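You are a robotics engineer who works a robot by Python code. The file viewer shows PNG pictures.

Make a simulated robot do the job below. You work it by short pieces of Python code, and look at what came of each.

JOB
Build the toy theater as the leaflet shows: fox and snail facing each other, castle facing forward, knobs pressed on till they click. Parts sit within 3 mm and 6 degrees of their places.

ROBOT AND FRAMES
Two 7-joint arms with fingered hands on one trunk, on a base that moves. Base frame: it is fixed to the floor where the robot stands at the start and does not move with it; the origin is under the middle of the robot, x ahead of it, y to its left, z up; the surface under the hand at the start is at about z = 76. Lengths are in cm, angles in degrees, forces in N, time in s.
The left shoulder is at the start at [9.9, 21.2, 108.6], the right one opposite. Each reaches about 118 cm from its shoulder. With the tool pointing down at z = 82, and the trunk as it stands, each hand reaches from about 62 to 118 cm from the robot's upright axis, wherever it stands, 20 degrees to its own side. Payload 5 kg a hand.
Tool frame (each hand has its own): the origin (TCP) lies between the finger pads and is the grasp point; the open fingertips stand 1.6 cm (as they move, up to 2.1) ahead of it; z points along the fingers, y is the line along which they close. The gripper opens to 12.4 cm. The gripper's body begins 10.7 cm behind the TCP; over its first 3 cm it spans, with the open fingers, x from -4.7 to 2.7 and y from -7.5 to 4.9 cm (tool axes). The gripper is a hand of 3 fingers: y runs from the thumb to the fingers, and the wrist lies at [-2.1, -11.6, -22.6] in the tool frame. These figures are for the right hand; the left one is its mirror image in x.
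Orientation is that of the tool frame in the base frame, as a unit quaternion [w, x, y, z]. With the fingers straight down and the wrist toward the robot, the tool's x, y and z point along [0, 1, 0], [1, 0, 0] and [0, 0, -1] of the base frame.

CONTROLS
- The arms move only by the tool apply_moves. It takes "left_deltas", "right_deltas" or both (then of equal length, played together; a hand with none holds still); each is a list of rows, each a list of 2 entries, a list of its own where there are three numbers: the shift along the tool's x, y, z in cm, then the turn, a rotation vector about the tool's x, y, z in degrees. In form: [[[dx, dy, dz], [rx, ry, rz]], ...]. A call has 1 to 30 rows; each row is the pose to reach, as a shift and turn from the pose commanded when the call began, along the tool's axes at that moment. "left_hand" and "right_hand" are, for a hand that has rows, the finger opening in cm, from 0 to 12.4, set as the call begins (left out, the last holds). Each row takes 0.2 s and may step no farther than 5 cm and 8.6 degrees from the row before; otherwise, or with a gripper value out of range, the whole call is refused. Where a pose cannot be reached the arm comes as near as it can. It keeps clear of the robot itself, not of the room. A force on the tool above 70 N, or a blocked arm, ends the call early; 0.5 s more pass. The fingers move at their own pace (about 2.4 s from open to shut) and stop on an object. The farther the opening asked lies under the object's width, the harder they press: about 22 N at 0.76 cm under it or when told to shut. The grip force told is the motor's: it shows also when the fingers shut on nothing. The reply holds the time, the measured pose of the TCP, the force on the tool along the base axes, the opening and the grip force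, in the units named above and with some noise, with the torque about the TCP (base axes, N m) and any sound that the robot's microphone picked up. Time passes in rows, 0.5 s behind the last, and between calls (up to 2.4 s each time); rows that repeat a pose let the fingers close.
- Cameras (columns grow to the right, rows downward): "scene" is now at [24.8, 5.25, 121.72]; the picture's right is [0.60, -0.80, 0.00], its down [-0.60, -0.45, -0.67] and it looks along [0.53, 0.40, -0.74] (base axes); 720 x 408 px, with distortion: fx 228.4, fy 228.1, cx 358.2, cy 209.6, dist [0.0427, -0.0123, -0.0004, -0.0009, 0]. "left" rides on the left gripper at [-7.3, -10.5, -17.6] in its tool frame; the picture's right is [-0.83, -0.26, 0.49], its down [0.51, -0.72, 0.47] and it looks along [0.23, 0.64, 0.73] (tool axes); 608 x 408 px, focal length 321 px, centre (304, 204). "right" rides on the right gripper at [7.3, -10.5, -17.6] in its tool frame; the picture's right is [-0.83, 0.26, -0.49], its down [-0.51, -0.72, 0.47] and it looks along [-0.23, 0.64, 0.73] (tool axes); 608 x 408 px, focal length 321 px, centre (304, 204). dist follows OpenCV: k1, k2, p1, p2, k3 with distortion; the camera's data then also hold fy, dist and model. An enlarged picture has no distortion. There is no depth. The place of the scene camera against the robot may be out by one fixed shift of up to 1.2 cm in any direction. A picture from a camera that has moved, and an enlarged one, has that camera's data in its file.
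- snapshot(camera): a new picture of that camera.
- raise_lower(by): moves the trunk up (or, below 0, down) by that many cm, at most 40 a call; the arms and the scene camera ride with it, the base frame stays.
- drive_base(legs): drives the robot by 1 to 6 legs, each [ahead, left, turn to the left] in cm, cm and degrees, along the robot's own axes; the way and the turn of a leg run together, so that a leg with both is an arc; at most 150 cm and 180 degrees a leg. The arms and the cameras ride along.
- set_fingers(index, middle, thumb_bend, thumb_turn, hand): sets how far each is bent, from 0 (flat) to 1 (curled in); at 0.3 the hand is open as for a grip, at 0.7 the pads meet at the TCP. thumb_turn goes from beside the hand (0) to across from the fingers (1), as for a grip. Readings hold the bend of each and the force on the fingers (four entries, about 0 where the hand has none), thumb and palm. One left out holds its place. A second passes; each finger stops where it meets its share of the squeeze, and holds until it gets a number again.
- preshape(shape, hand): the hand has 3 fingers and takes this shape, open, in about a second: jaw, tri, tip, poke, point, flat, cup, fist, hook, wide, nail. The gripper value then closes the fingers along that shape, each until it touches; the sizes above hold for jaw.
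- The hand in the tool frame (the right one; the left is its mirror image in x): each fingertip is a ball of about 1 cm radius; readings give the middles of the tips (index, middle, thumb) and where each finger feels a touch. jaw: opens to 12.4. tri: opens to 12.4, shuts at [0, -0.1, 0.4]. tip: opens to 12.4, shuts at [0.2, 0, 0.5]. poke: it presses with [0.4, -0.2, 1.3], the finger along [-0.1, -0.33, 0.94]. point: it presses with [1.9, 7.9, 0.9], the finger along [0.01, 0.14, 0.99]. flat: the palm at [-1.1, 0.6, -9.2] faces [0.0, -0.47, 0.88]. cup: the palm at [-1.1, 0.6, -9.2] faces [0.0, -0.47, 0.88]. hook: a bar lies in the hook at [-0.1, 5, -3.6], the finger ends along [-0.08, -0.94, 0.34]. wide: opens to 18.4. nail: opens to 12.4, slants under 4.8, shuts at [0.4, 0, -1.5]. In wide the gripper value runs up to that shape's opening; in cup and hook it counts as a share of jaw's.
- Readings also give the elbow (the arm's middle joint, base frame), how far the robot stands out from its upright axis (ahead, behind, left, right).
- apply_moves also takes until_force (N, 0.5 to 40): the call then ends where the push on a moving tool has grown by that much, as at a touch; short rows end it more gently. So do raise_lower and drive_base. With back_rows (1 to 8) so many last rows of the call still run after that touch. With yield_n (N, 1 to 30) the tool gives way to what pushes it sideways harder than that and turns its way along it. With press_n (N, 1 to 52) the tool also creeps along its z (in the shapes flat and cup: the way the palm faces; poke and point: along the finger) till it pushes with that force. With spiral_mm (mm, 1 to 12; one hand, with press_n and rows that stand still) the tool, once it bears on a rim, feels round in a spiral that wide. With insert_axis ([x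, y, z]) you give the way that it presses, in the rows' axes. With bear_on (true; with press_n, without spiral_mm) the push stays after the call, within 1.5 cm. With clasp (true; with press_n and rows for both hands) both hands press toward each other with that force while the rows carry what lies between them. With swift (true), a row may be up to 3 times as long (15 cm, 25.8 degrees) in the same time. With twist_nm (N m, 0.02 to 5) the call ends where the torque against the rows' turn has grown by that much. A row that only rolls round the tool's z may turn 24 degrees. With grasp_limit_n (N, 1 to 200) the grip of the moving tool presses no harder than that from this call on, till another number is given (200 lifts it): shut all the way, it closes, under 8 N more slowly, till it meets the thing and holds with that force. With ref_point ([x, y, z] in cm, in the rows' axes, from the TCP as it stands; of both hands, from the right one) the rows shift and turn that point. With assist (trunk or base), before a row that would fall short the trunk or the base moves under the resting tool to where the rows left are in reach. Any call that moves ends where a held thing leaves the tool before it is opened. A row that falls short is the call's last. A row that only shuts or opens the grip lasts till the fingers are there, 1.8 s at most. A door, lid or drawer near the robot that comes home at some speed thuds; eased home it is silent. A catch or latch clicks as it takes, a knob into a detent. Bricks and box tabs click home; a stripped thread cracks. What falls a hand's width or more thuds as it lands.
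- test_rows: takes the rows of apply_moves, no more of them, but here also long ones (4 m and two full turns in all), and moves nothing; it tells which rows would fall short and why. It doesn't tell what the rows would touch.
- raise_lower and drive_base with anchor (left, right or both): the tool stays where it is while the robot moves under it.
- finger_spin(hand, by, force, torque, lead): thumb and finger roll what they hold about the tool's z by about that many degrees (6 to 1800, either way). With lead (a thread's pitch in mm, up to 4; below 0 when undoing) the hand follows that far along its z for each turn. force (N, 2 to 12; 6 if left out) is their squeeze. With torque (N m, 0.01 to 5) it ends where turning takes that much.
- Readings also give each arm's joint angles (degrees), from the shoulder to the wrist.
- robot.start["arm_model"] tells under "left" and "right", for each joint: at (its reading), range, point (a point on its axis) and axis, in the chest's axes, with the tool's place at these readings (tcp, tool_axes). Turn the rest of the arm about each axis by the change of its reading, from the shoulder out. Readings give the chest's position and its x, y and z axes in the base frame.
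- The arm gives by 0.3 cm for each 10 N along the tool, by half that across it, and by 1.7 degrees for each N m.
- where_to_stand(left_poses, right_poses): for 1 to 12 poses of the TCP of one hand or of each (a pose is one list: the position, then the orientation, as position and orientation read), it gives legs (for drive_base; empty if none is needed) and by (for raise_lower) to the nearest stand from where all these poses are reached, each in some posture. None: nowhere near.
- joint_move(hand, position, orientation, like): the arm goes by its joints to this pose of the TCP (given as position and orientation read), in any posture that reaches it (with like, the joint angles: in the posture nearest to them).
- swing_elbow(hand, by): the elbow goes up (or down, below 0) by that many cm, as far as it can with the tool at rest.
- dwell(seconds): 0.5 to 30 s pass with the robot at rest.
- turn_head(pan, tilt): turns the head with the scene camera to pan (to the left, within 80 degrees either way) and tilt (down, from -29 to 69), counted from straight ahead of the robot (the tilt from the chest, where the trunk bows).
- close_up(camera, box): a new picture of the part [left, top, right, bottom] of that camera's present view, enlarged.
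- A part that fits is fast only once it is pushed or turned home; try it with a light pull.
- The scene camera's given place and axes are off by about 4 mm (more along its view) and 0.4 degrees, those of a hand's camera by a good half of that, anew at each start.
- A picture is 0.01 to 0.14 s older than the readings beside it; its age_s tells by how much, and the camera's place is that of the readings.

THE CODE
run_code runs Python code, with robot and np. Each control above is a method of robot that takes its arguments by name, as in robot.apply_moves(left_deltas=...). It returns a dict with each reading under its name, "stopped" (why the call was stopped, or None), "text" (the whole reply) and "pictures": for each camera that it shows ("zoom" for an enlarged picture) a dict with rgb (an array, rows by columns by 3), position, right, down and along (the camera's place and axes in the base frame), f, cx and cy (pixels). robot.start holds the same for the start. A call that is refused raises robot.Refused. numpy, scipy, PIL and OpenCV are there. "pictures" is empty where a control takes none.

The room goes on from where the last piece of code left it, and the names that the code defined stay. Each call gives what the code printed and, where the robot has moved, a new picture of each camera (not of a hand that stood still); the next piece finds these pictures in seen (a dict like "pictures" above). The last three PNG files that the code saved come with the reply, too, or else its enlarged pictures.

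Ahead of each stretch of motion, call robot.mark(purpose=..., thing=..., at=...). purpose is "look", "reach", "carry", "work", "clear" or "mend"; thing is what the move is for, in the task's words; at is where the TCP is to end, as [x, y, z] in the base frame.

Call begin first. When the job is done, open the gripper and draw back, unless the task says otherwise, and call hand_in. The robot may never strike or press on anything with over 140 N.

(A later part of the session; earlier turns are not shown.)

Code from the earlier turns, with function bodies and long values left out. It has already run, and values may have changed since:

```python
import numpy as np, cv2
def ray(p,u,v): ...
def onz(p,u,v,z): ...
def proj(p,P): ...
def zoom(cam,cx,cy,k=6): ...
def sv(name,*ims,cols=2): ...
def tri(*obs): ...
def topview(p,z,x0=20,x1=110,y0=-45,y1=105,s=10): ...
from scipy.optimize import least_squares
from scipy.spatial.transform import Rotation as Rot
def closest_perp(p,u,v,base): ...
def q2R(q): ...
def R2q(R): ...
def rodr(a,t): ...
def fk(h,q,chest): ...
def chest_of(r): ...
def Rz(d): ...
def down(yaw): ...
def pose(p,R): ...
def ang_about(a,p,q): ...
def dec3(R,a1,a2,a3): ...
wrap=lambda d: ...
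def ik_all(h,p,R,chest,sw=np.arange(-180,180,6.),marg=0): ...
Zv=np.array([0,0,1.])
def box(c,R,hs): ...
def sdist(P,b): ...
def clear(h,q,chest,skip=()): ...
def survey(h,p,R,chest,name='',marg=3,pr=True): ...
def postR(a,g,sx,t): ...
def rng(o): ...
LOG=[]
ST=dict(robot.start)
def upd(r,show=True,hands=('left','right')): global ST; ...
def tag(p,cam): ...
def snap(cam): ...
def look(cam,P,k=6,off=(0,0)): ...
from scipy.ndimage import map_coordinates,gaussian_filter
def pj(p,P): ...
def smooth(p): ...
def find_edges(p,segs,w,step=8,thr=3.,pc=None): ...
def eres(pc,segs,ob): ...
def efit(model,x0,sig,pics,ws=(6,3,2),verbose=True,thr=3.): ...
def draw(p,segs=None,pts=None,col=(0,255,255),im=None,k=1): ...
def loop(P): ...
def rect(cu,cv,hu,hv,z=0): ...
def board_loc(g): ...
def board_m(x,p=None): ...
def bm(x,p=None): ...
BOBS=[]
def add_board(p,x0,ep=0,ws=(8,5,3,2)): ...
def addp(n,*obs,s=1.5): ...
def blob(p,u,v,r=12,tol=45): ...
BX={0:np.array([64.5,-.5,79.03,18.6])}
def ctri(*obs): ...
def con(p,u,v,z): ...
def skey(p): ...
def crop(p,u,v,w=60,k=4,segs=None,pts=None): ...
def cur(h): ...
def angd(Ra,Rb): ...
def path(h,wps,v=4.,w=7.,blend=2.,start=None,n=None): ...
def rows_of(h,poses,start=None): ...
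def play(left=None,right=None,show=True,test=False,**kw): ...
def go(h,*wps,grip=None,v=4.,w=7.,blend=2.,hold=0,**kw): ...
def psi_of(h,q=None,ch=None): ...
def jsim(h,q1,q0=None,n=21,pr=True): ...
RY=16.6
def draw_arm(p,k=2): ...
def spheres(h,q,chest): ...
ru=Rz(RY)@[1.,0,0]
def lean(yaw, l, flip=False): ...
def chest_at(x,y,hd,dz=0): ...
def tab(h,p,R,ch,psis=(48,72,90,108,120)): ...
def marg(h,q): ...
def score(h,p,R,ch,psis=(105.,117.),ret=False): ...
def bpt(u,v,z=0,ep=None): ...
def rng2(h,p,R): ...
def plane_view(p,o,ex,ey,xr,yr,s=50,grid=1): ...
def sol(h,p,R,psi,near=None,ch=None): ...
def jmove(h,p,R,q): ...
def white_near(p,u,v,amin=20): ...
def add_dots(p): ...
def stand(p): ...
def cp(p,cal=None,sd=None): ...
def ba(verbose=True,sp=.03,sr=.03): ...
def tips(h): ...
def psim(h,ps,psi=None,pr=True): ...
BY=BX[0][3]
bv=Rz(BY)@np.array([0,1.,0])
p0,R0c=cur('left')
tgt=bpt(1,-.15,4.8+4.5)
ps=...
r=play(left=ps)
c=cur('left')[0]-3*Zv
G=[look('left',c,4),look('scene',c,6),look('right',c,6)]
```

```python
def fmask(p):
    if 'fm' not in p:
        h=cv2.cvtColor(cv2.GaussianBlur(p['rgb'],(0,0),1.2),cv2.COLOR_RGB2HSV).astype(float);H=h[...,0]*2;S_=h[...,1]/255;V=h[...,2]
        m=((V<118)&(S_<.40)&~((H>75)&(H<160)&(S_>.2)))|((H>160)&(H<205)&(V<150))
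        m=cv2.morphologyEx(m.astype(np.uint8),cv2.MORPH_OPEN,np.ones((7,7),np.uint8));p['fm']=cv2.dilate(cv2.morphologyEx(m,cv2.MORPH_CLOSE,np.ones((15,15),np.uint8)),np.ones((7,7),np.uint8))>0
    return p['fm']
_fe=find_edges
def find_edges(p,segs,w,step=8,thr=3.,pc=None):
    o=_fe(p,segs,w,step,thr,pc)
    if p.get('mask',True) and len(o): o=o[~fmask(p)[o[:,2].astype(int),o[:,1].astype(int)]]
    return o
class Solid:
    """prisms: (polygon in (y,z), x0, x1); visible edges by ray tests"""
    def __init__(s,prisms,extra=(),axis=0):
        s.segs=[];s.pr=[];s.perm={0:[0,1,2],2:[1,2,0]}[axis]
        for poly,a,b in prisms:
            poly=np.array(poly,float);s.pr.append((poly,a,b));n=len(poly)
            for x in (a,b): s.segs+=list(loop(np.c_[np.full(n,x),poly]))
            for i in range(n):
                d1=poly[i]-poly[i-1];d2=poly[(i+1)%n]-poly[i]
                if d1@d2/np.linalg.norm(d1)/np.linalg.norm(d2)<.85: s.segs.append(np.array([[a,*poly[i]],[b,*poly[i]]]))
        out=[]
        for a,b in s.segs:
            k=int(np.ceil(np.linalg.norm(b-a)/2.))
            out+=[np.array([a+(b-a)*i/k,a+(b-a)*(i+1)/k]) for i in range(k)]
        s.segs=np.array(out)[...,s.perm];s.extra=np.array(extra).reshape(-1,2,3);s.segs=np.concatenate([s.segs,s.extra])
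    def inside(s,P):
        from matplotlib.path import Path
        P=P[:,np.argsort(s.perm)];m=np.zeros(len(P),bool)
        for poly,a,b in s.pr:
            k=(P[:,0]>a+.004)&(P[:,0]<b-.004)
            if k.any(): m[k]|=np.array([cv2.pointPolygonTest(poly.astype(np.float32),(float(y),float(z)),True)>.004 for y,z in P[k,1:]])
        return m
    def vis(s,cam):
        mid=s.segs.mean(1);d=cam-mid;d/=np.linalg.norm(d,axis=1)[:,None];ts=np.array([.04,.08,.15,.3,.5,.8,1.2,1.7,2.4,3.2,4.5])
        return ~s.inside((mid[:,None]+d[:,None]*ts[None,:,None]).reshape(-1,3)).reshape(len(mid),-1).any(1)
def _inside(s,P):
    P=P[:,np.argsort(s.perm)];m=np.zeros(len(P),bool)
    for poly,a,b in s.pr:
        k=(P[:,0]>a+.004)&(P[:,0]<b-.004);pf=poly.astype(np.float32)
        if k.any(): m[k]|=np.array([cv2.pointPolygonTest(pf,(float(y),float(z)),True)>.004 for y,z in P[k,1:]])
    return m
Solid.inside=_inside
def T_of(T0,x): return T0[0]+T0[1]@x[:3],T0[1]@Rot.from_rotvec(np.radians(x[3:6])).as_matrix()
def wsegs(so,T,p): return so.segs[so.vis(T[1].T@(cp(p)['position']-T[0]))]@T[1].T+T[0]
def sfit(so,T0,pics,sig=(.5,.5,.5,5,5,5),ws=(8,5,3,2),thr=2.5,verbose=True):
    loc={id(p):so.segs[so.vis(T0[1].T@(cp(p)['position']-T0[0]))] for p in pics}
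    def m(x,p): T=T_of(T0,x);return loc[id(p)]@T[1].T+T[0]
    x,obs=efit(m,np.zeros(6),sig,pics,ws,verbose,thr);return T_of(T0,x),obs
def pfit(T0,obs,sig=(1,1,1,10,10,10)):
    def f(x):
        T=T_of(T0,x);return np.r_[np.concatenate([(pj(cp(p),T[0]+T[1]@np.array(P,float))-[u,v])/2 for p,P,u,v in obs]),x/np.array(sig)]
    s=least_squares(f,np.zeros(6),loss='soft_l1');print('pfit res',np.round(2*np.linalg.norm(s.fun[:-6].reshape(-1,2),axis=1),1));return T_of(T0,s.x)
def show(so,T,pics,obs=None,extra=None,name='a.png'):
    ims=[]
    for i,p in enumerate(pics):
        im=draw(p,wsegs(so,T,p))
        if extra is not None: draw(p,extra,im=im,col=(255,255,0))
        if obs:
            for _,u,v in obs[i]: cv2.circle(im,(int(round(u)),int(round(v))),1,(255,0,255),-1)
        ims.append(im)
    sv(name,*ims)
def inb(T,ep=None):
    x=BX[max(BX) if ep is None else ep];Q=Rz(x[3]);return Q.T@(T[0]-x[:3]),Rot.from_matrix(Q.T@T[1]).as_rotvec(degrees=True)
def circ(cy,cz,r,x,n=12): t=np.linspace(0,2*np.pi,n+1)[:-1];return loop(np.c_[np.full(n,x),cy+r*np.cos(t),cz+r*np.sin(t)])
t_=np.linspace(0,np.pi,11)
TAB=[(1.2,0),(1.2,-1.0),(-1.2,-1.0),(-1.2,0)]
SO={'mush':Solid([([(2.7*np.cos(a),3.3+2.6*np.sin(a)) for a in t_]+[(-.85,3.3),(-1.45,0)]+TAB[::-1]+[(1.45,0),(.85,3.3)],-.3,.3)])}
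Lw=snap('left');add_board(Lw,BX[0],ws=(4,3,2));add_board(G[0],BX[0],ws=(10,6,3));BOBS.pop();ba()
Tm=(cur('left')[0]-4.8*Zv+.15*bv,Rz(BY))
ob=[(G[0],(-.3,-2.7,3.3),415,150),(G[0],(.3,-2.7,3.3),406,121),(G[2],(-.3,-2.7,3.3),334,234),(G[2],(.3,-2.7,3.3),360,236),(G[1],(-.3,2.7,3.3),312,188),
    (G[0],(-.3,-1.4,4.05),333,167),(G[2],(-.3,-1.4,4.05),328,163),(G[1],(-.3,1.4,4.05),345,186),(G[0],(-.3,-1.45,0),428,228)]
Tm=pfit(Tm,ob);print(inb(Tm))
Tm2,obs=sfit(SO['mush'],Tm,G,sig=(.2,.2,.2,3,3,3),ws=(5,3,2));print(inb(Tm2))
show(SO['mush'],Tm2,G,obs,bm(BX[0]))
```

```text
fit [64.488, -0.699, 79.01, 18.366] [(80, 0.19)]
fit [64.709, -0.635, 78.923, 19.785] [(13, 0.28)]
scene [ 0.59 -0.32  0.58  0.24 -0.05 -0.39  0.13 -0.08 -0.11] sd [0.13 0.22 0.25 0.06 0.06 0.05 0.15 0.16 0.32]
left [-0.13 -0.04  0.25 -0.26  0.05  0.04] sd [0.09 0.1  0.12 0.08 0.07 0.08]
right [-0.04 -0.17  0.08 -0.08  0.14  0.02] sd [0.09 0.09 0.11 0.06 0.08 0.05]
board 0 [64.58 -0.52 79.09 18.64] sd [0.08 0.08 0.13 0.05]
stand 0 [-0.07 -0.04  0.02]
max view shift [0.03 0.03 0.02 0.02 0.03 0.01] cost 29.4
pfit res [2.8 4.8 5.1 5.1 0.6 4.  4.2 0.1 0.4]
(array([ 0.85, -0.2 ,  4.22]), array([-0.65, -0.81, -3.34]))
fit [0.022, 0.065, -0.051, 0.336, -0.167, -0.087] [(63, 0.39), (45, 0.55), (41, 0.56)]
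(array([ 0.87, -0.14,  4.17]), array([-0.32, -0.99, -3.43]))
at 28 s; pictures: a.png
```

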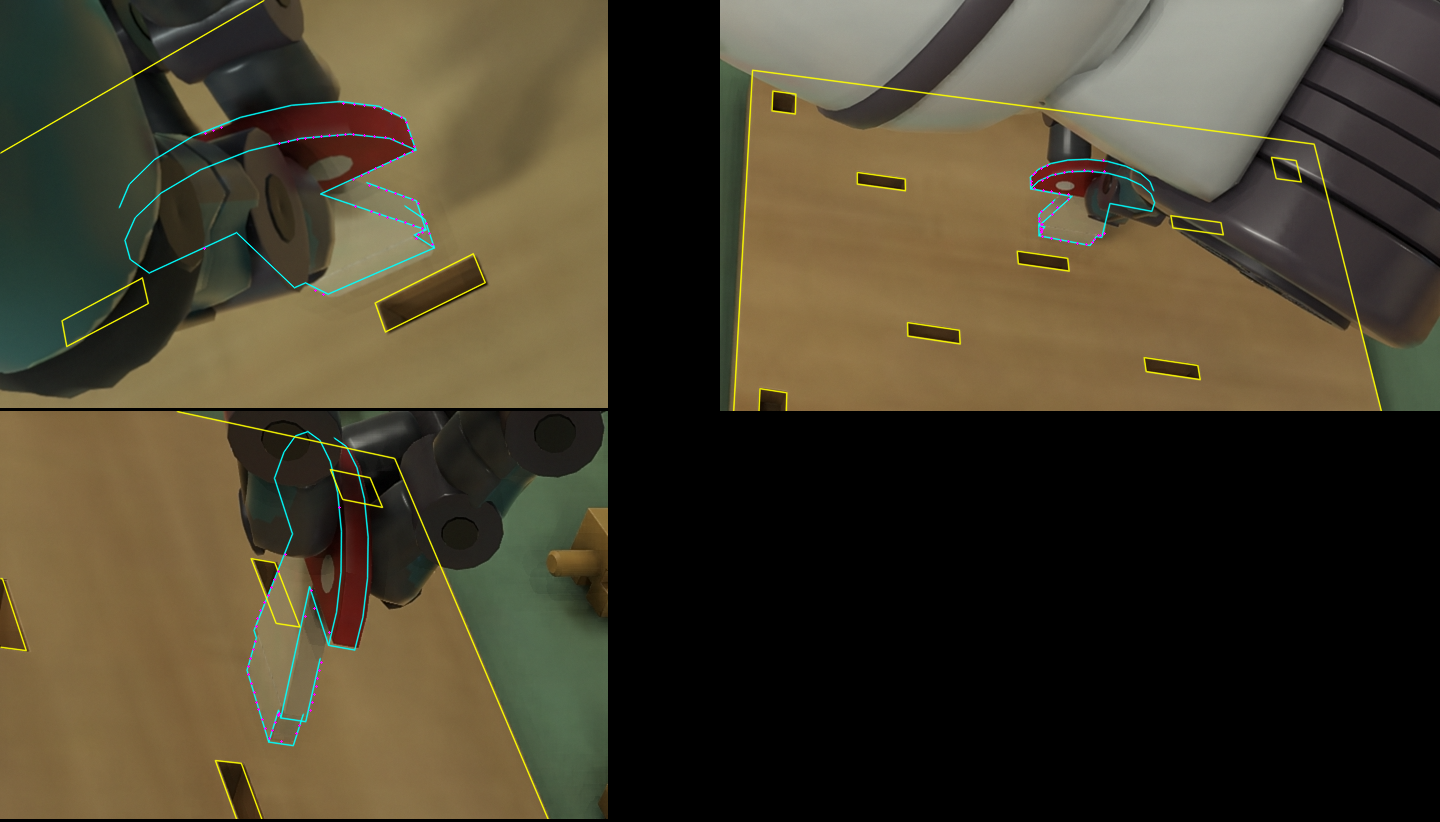

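```python
def align(p,segs,ws=(7,4,2),verbose=True):
    q=dict(p);q.pop('d2',None);tot=np.zeros(2)
    for w in ws:
        pc=cp(q);o=find_edges(q,segs,w,pc=pc)
        if len(o)<4: break
        def f(d):
            c=dict(pc);c['cx']+=d[0];c['cy']+=d[1];r=eres(c,segs,o);cc=max(w/4,.7);return np.r_[np.sign(r)*cc*np.sqrt(np.log1p((r/cc)**2)),(d+tot)/8]
        d=least_squares(f,np.zeros(2)).x;q['cx']+=d[0];q['cy']+=d[1];tot+=d
    if verbose: print('align',p['cam'],tot,len(o))
    return q
def bT(u,v,z=0,yaw=0): return bpt(u,v,z),Rz(BX[max(BX)][3]+yaw)
def tool_for(h,Tnow,Twant):
    p,R=cur(h);dR=Twant[1]@Tnow[1].T;return Twant[0]+dR@(p-Tnow[0]),dR@R
def in_tool(h,T): p,R=cur(h);return R.T@(T[0]-p),R.T@T[1]
def from_tool(h,Tt): p,R=cur(h);return p+R@Tt[0],R@Tt[1]
def measure(h,so,Tt,focus=(0,0,1),cams=(('left',4),('scene',6),('right',6)),sig=(.3,.3,.3,3,3,3),ws=(7,4,2),ref=None,name='a.png'):
    T=from_tool(h,Tt);c=T[0]+T[1]@np.array(focus,float);ref=bm(BX[max(BX)]) if ref is None else ref
    pics=[align(look(cam,c,k),ref) for cam,k in cams]
    T2,obs=sfit(so,T,pics,sig=sig,ws=ws);print('in board',*inb(T2));show(so,T2,pics,obs,ref,name);return T2,pics
HT=in_tool('left',Tm2)
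r=go('left',tool_for('left',Tm2,bT(1,0,1.4)),v=1.2,w=2,hold=1)
Tm,G=measure('left',SO['mush'],HT)
```

```text
t 29.5 stopped None {'left_touch': [[-1.0, 0.19, 0.51], [1.53, 0.24, 0.44], [-0.12, -0.33, 0.35]], "left joints allow a turn about the tool's z of": [90.0, -70.0]}
  left p [65.59, -0.46, 85.76] F [0.2, -0.5, -0.1] T [-0.01, 0.0, 0.01] gap 0.01 gf 21.7 el [50.07, 38.54, 123.76] q [103.9, 1.4, -112.8, 108.0, 42.5, -85.8, 117.4]
  err left [-0.12 -0.15  0.26] [ 0.01 -0.05  0.03] psi 100 clear (14.4, 'fore-leaf')
align left [-1.49  5.46] 8
align scene [ 0.01 -0.43] 76
align right [2.48 1.05] 46
fit [0.026, 0.123, -0.214, -0.638, 0.323, 0.423] [(50, 0.17), (35, 0.67), (40, 0.67)]
in board [0.87 0.02 1.45] [-0.64  0.27  0.46]
at 30 s; pictures: scene, left, a.png
```

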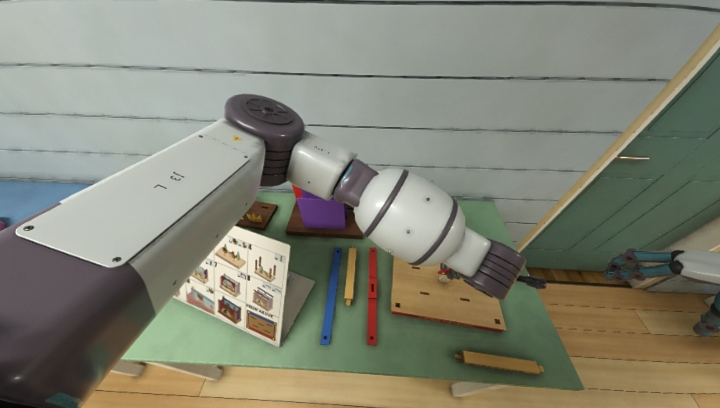

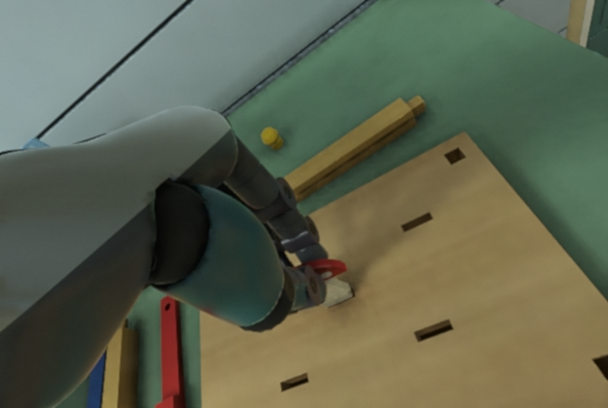

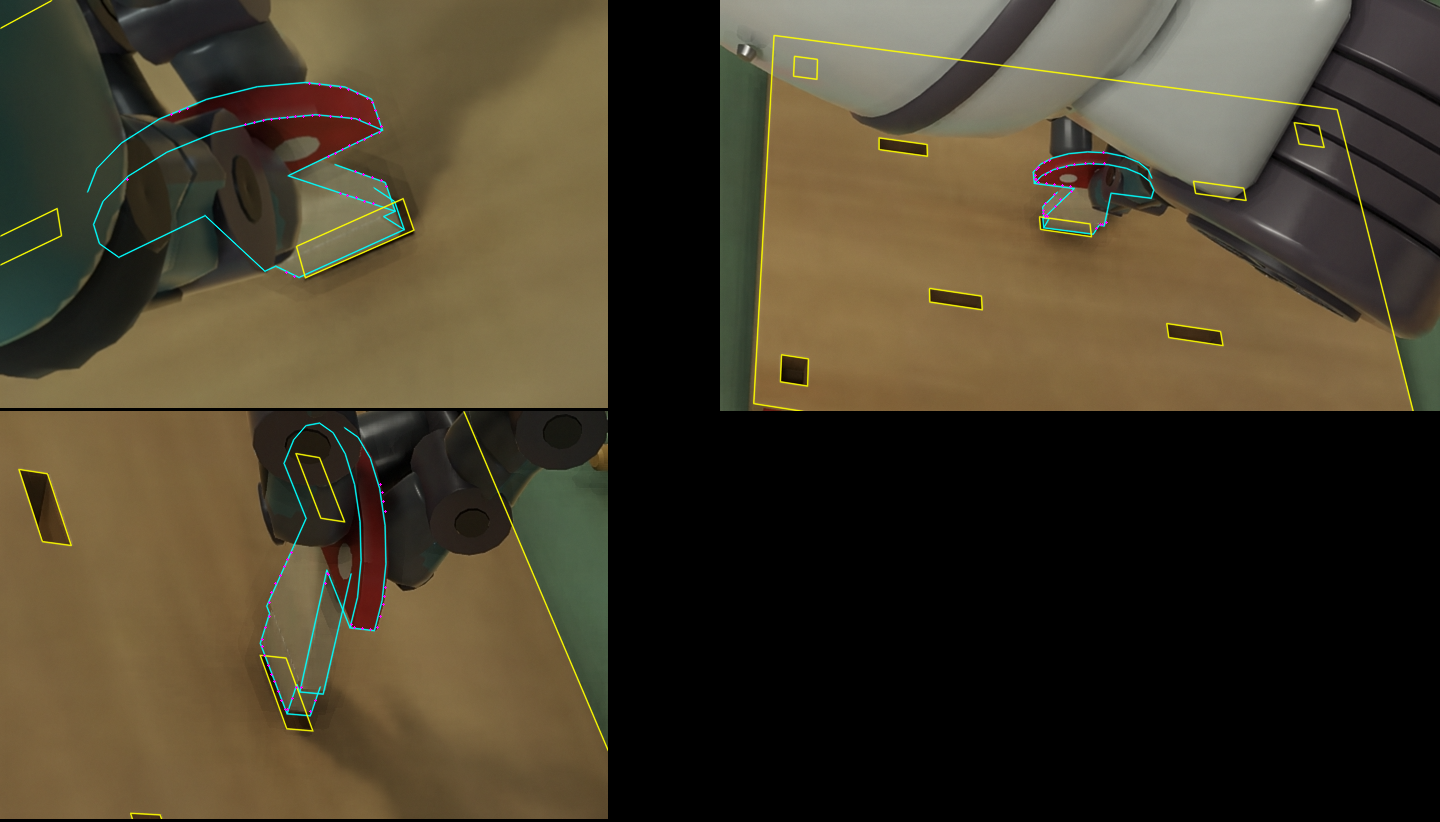

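```python
def insert(h,T,u,v,zh,zend,yaw=0,f=5,vv=.3,rot=True,**kw):
    W1=bT(u,v,zh,yaw);W2=bT(u,v,zend,yaw)
    if not rot: W1=(W1[0],T[1]);W2=(W2[0],T[1])
    a=tool_for(h,T,W1);b=tool_for(h,T,W2);z0=cur(h)[0][2]
    ps=path(h,[a],v=.5,w=2,blend=0)+[a]+path(h,[b],v=vv,blend=0,start=a)
    r=play(**{h:ps},until_force=f,**kw);print('sank',round(z0-cur(h)[0][2],2));tips(h);return r
HT=in_tool('left',Tm)
r=insert('left',Tm,1.0,0,1.35,-.15)
Tm,G=measure('left',SO['mush'],HT)
```

```text
t 31.1 stopped stopped in row 5 (left hand): the force on the tool changed by as much as was asked; the commanded pose now lies on the row's line, as far along as the tool got {'left_touch': [[-0.63, 0.27, 0.49], [1.33, 0.11, 0.42], [-0.25, -0.4, 0.41]], "left joints allow a turn about the tool's z of": [90.0, -70.0], 'stopped in row 5 (left hand)': "the force on the tool changed by as much as was asked; the commanded pose now lies on the row's line, as far along as the tool got"}
  left p [65.82, -0.36, 85.24] F [0.2, 1.0, 0.9] T [0.04, 0.0, 0.01] gap 0.01 gf 22.1 el [50.14, 37.97, 123.85] q [104.2, 0.8, -113.5, 107.3, 43.0, -85.5, 117.1]
  err left [0.1  0.14 1.08] [ 0.    0.27 -0.12] psi 100 clear (14.6, 'fore-leaf')
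sank 0.52
  tips [[-0.53, 0.89, 0.5], [1.44, 0.81, 0.4], [-0.2, -1.04, 0.35]] ff [16.6, 6.2, 0.1, 0.0, 22.5, 0.0] {'left_touch': [[-0.63, 0.27, 0.49], [1.33, 0.11, 0.42], [-0.25, -0.4, 0.41]]}
align left [-0.86  4.54] 6
align scene [-0.28 -0.26] 74
align right [2.24 0.53] 44
fit [-0.03, 0.008, 0.164, 1.028, -0.741, 1.743] [(26, 0.7), (12, 0.72), (7, 0.46)]
in board [1.09 0.12 1.1 ] [ 1.12 -0.49  1.62]
at 31 s; pictures: scene, left, a.png
```

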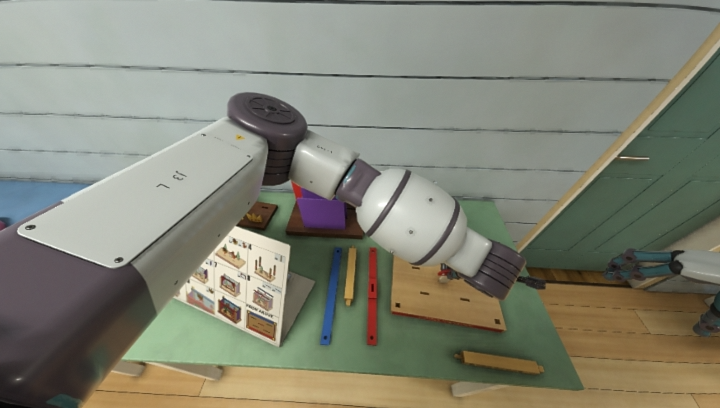

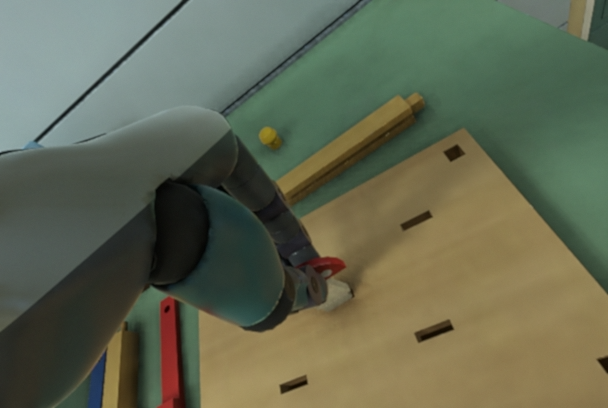

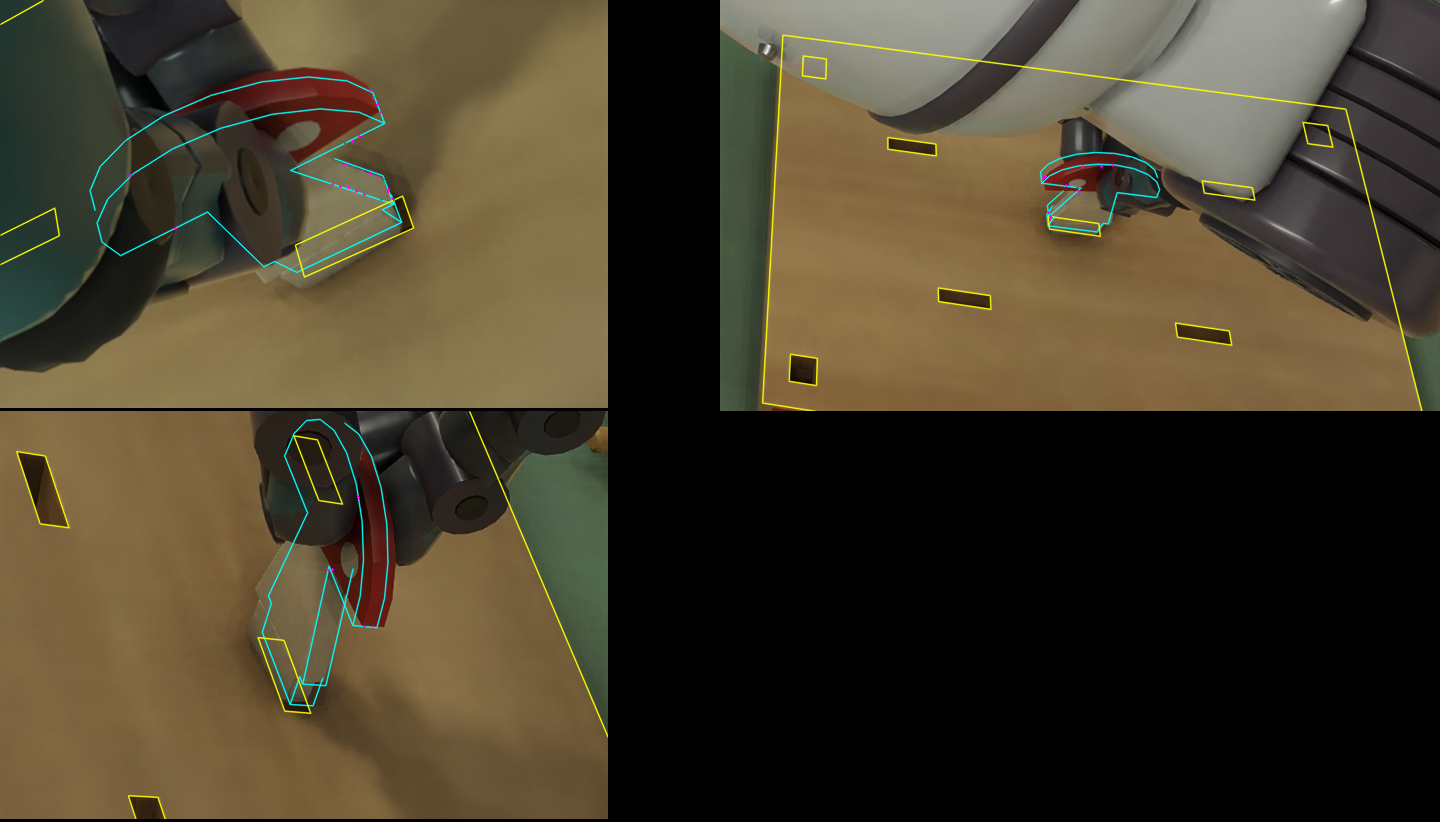

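```python
def sfit2(so,T0,pics,tries,sig=(.3,.3,.3,5,5,5),ws=(10,6,3,2)):
    best=None
    for x in tries:
        T,obs=sfit(so,T_of(T0,np.array(x,float)),pics,sig=sig,ws=ws,verbose=False);n=sum(len(o) for o in obs)
        if best is None or n>best[0]: best=(n,T,obs)
    print('best n',best[0],[len(o) for o in best[2]]);return best[1],best[2]
Tm,obs=sfit2(SO['mush'],from_tool('left',HT),G,[[0,0,0,0,0,a] for a in (4,8,12)]+[[-.1,0,0,0,3,a] for a in (4,8,12)]);print(inb(Tm))
show(SO['mush'],Tm,G,obs,bm(BX[0]))
for l in LOG[-6:]: print(l['t'],l['left_fingertips'],l['left_finger forces'],l['left_bend'])
```

```text
best n 131 [57, 28, 46]
(array([0.85, 0.08, 1.17]), array([1.05, 1.53, 8.56]))
19.9 [[-0.8, 2.36, 0.5], [1.55, 2.38, 0.57], [0.03, -2.57, 0.35]] [0.0, 0.1, 0.0, 0.1, 0.1, 0.0] [0.6, 0.61, 0.61, 1.0]
21.4 [[-0.96, 0.93, 0.49], [1.47, 1.04, 0.44], [0.0, -1.31, 0.35]] [8.9, 3.3, 0.0, 0.1, 11.3, 0.1] [0.7, 0.7, 0.7, 1.0]
23.1 [[-1.1, 0.81, 0.59], [1.55, 0.98, 0.39], [-0.02, -1.25, 0.45]] [14.2, 8.0, 0.0, 0.1, 22.0, 0.1] [0.7, 0.7, 0.7, 1.0]
28.2 [[-1.0, 0.8, 0.55], [1.55, 0.98, 0.39], [-0.08, -1.09, 0.38]] [15.8, 7.4, 0.0, 0.1, 23.2, 0.0] [0.7, 0.7, 0.7, 1.0]
29.5 [[-1.0, 0.8, 0.55], [1.55, 0.98, 0.39], [-0.08, -1.09, 0.38]] [15.8, 7.4, 0.1, 0.1, 23.3, 0.0] [0.7, 0.7, 0.7, 1.0]
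31.1 [[-0.53, 0.89, 0.5], [1.44, 0.81, 0.4], [-0.2, -1.04, 0.35]] [16.6, 6.2, 0.1, 0.0, 22.5, 0.0] [0.69, 0.71, 0.7, 1.0]
at 31 s; pictures: a.png
```

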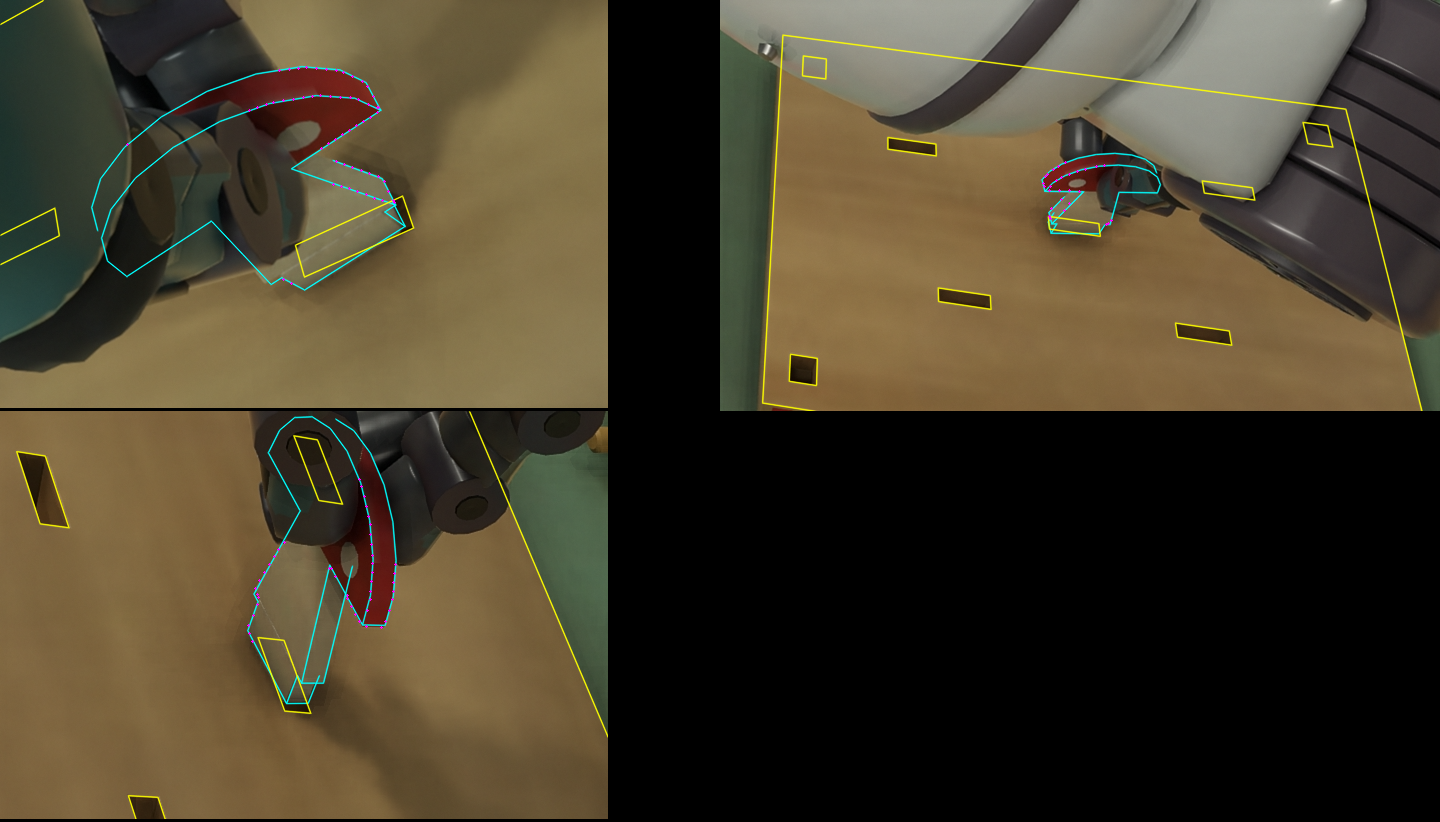

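```python
HT=in_tool('left',Tm)
r=go('left',tool_for('left',Tm,bT(1,0,1.4)),v=.5,w=3,hold=2,grasp_limit_n=10);tips('left')
Tm,G=measure('left',SO['mush'],HT,ws=(10,6,3,2))
```

```text
t 32.6 stopped None {'left_mean force': [0.01, -0.16, -0.12], 'left_touch': [[-0.85, 0.19, 0.45], [1.54, 0.16, 0.48], [-0.26, -0.42, 0.45]], 'right_mean force': [0.04, -0.12, 0.25], "left joints allow a turn about the tool's z of": [90.0, -80.0]}
  left p [65.92, -0.48, 85.49] F [0.9, 0.2, -0.4] T [-0.01, -0.02, -0.01] gap 0.01 gf 10.0 el [49.74, 39.44, 124.98] q [105.3, 2.6, -114.9, 109.7, 38.4, -80.2, 112.7]
  err left [ 0.11 -0.09  0.01] [ 0.12 -0.05  0.03] psi 102 clear (14.9, 'fore-leaf')
  tips [[-0.76, 0.83, 0.56], [1.48, 1.0, 0.54], [-0.16, -1.16, 0.39]] ff [8.4, 3.2, 0.1, 0.0, 11.7, 0.1] {'left_touch': [[-0.85, 0.19, 0.45], [1.54, 0.16, 0.48], [-0.26, -0.42, 0.45]]}
align left [ 1.83 -2.12] 3
align scene [-0.12 -0.32] 79
align right [2.65 0.83] 37
fit [-0.039, -0.044, 0.153, 0.833, -2.082, -3.566] [(31, 0.47), (25, 1.25), (30, 1.22)]
in board [ 1.05 -0.16  1.56] [ 0.93 -2.16 -3.54]
at 33 s; pictures: scene, left, a.png
```

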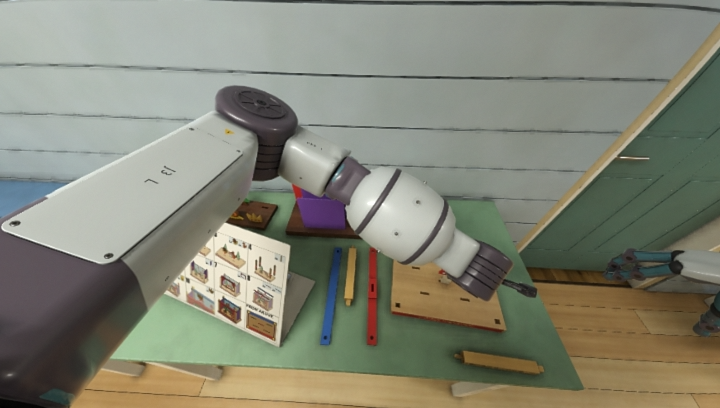

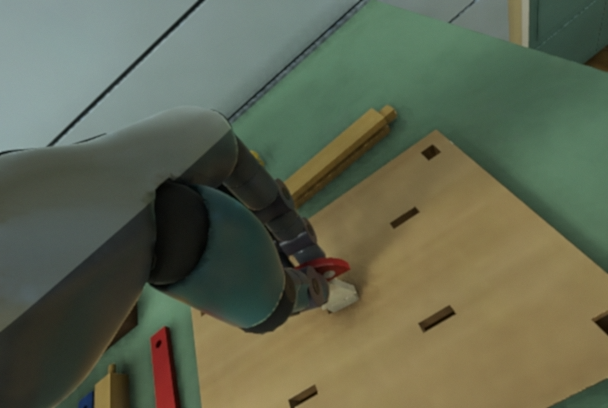

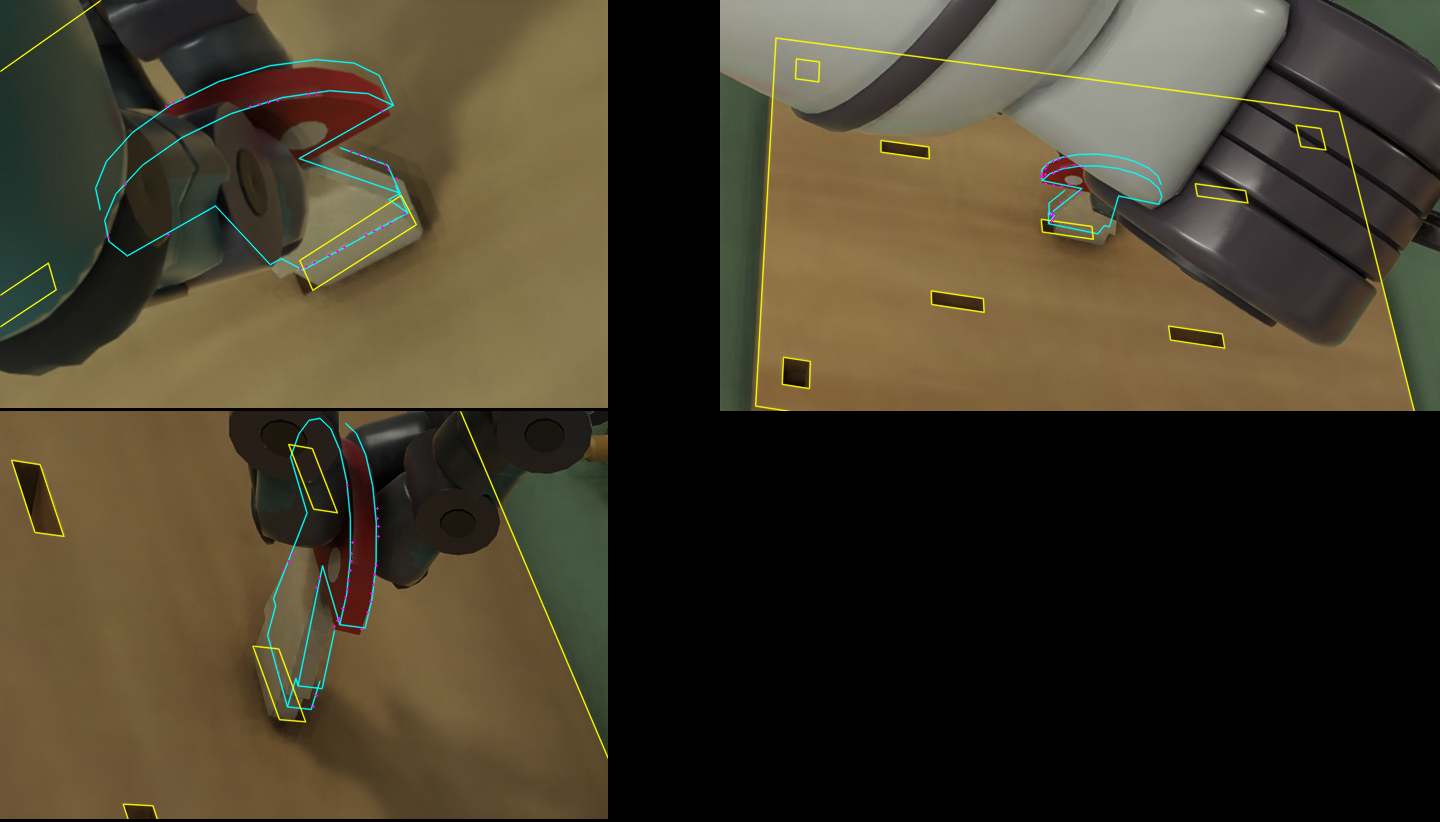

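```python
def gradmaps(p,s):
    k='g%g'%s
    if k not in p:
        im=gaussian_filter(p['rgb'].astype(np.float32),(s,s,0));gy,gx=np.gradient(im,axis=(0,1));m=(~fmask(p)).astype(np.float32)[...,None] if p.get('mask',True) else 1
        p[k]=(gx*s*m,gy*s*m)
    return p[k]
def gsearch(so,T0,pics,sig=(.3,.3,.3,4,4,5),N=1500,seed=0):
    rs=np.random.RandomState(seed);dat=[]
    for p in pics:
        pc=cp(p);sg=so.segs[so.vis(T0[1].T@(pc['position']-T0[0]))];L=np.linalg.norm(sg[:,1]-sg[:,0],axis=1);P=[];Dd=[]
        stp=max(L.sum()/120,.25)
        for (a,b),l in zip(sg,L):
            n=max(int(round(l/stp)),1)
            for t in (np.arange(n)+.5)/n: P.append(a+(b-a)*t);Dd.append((b-a)/l*.05)
        dat.append((p,pc,np.array(P),np.array(Dd)))
    mu=np.zeros(6);Cv=np.diag(np.array(sig,float)**2+1e-10);sg_=np.array(sig,float)+1e-5
    for s in (5,5,4,3,3,2,2,1.5,1.5):
        X=rs.multivariate_normal(mu,Cv,N);Rm=T0[1]@Rot.from_rotvec(np.radians(X[:,3:])).as_matrix();t=T0[0]+X[:,:3]@T0[1].T;sc=-.5*((X/sg_)**2).sum(1)*.3
        for p,pc,P,Dd in dat:
            gx,gy=gradmaps(p,s);a=pj(pc,np.einsum('nij,kj->nki',Rm,P)+t[:,None]);b=pj(pc,np.einsum('nij,kj->nki',Rm,P+Dd)+t[:,None]);d=b-a;d/=np.linalg.norm(d,axis=2,keepdims=True)+1e-9
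            H,W=gx.shape[:2];u=np.clip(np.round(a[...,0]).astype(int),0,W-1);v=np.clip(np.round(a[...,1]).astype(int),0,H-1);ok=(u>0)&(u<W-1)&(v>0)&(v<H-1)
            gn=np.linalg.norm(gy[v,u]*d[...,:1]-gx[v,u]*d[...,1:],axis=2);gt=np.linalg.norm(gx[v,u]*d[...,:1]+gy[v,u]*d[...,1:],axis=2);g=np.maximum(gn-gt,0)
            sc+=(g/(g+6)*ok).sum(1)
        el=X[np.argsort(-sc)[:N//25]];mu=el.mean(0);Cv=np.cov(el.T)*1.6+np.diag((sg_*.04)**2)
    return T_of(T0,mu)
def measure(h,so,Tt,focus=(0,0,1),cams=(('left',4),('scene',6),('right',6)),sig=(.3,.3,.3,4,4,5),ref=None,name='a.png',pics=None,al=True):
    T=from_tool(h,Tt) if h else Tt;c=T[0]+T[1]@np.array(focus,float);ref=bm(BX[max(BX)]) if ref is None else ref
    if pics is None:
        pics=[look(cam,c,k) for cam,k in cams]
        if al: pics=[align(p,ref,verbose=False) if p['cam']!=h else p for p in pics]
    T1=gsearch(so,T,pics,sig);T2,obs=sfit(so,T1,pics,sig=np.array(sig)*.7,ws=(4,3,2),verbose=False)
    print('in board',*inb(T2),[len(o) for o in obs]);show(so,T2,pics,obs,ref,name);return T2,pics
Tm,G=measure('left',SO['mush'],HT)
sv('b.png',look('left',Tm[0],6),look('right',Tm[0],6))
```

```text
in board [ 0.66 -0.56  1.12] [-7.09  4.54 -4.59] [59, 18, 51]
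at 33 s; pictures: a.png, b.png
```

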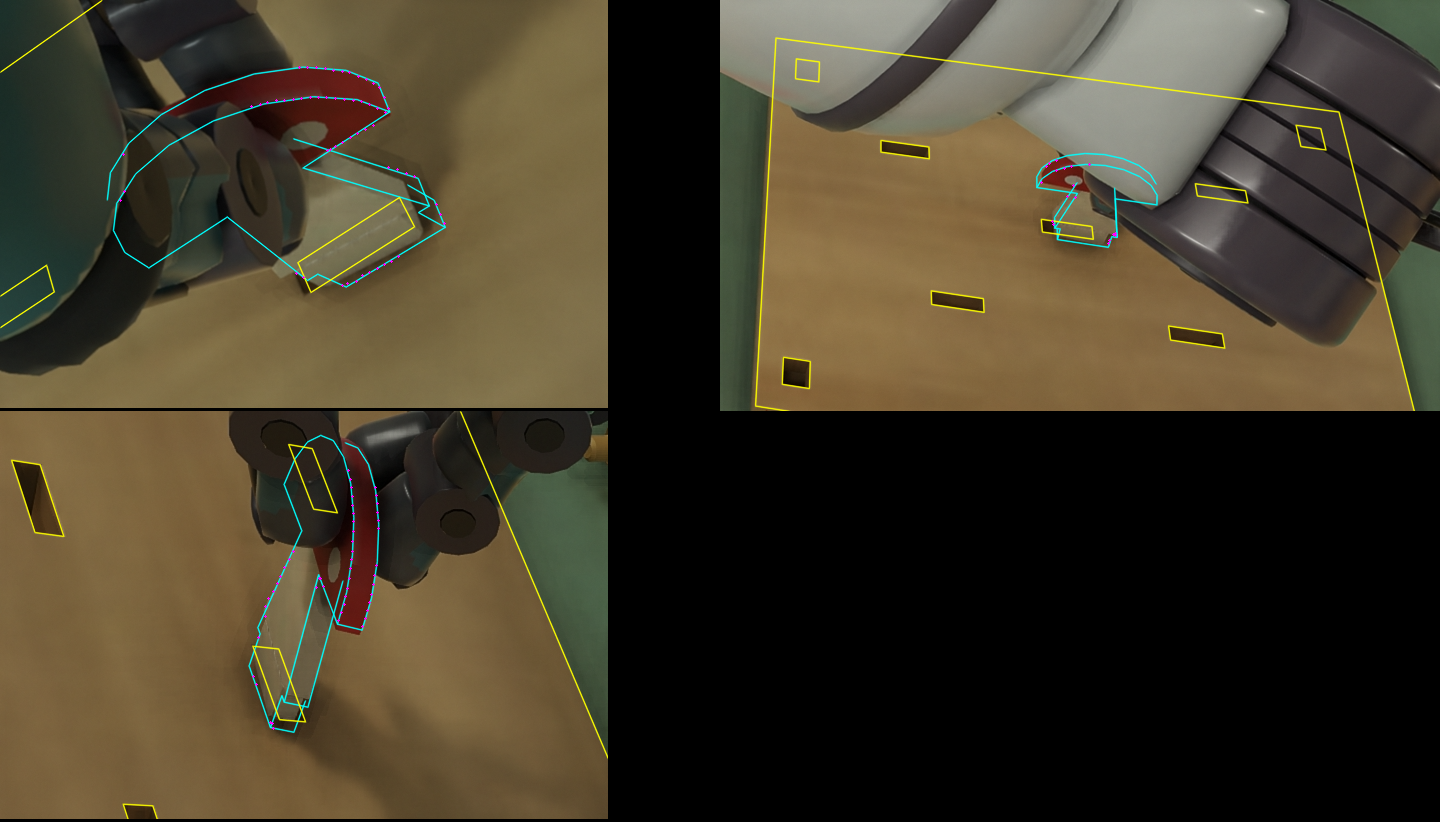

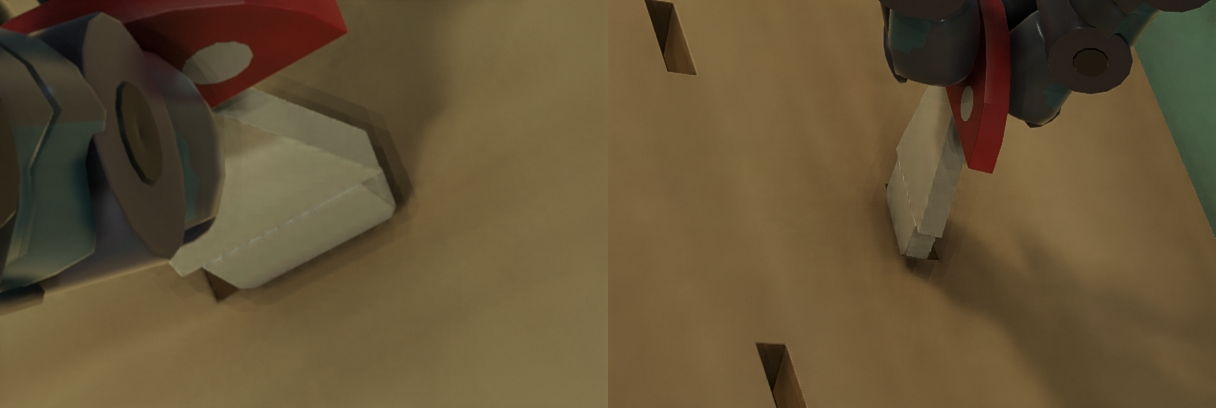

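```python
a_,b_=look('left',Tm[0],6),align(look('right',Tm[0],6),bm(BX[0]))
ob=[(a_,(-.3,1.45,0),183,276),(a_,(-.3,-1.45,0),381,173),(a_,(.3,-1.45,0),364,131),(a_,(-.3,-2.7,3.3),346,32),(a_,(-.3,-1.4,4.05),218,63),
    (b_,(-.3,-1.45,0),315,236),(b_,(.3,-1.45,0),336,238),(b_,(-.3,1.45,0),288,148),(b_,(-.3,-2.7,3.3),362,169),(b_,(.3,-2.7,3.3),385,172),(b_,(-.3,-1.4,4.05),359,103),(G[1],(-.3,1.4,4.05),353,180)]
Tm=pfit(Tm,ob);print(inb(Tm))
def onplane(p,u,v,T,x):
    pc=cp(p);d=T[1].T@ray(pc,u,v);o=T[1].T@(pc['position']-T[0]);return o+d*(x-o[0])/d[0]
print([onplane(a_,u,v,Tm,-.3) for u,v in ((395,207),(385,220),(240,287),(362,183),(203,268))],onplane(b_,297,252,Tm,-.3))
show(SO['mush'],Tm,[a_,b_],None,bm(BX[0]))
```

```text
align right [2.64 1.02] 42
pfit res [3.4 2.8 2.1 1.9 0.3 5.2 1.7 2.8 2.2 0.8 0.3 4.6]
(array([ 0.86, -0.21,  1.17]), array([-1.75,  2.65, -5.17]))
[array([-0.3 , -1.18, -1.05]), array([-0.3 , -0.93, -1.24]), array([-0.3 ,  1.18, -0.99]), array([-0.3 , -1.19, -0.04]), array([-0.3 ,  1.21, -0.02])] [-0.3  -1.1  -0.98]
at 33 s; pictures: a.png
```

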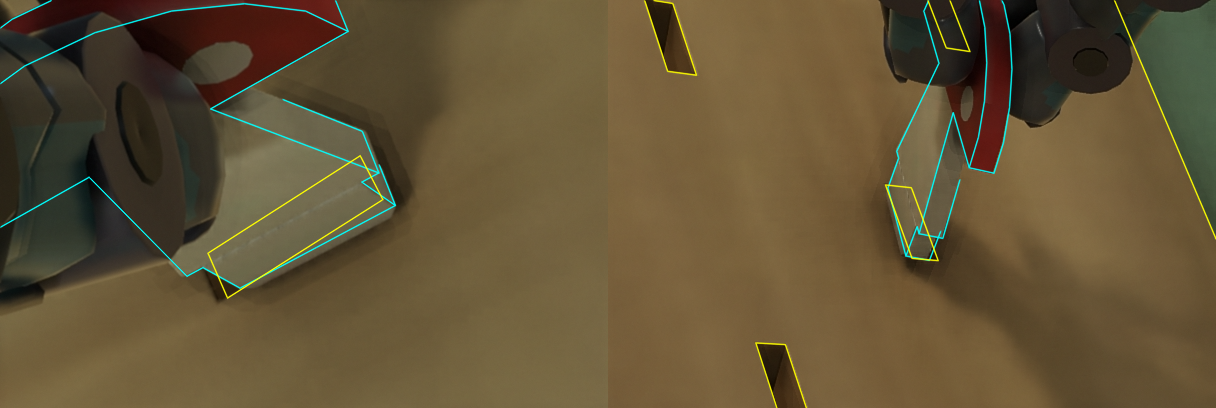

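```python
HT=in_tool('left',Tm)
r=insert('left',Tm,1.0,0,1.35,-.1,f=8)
G=[look('left',bpt(1,0,1),5),look('right',bpt(1,0,2),6)]
sv('a.png',*[draw(p,bm(BX[0])) for p in G])
```

```text
t 35.1 stopped stopped in row 10 (left hand): the force on the tool changed by as much as was asked; the commanded pose now lies on the row's line, as far along as the tool got {'left_touch': [[-0.77, 0.11, 0.51], [1.59, 0.32, 0.51], [0.21, -0.44, 0.47]], "left joints allow a turn about the tool's z of": [100.0, -70.0], 'stopped in row 10 (left hand)': "the force on the tool changed by as much as was asked; the commanded pose now lies on the row's line, as far along as the tool got"}
  left p [65.73, -0.45, 85.09] F [-0.2, -0.1, 0.7] T [0.02, -0.01, -0.01] gap 0.01 gf 10.0 el [50.25, 37.49, 124.38] q [104.4, 0.2, -115.4, 108.7, 38.1, -86.3, 116.7]
  err left [-0.09 -0.02  0.86] [ 0.14 -0.03 -0.16] psi 102 clear (14.6, 'fore-leaf')
sank 0.4
  tips [[-0.8, 0.83, 0.54], [1.48, 1.0, 0.54], [0.22, -1.22, 0.41]] ff [7.2, 4.0, 0.0, 0.1, 11.2, 0.0] {'left_touch': [[-0.77, 0.11, 0.51], [1.59, 0.32, 0.51], [0.21, -0.44, 0.47]]}
at 35 s; pictures: scene, left, a.png
```

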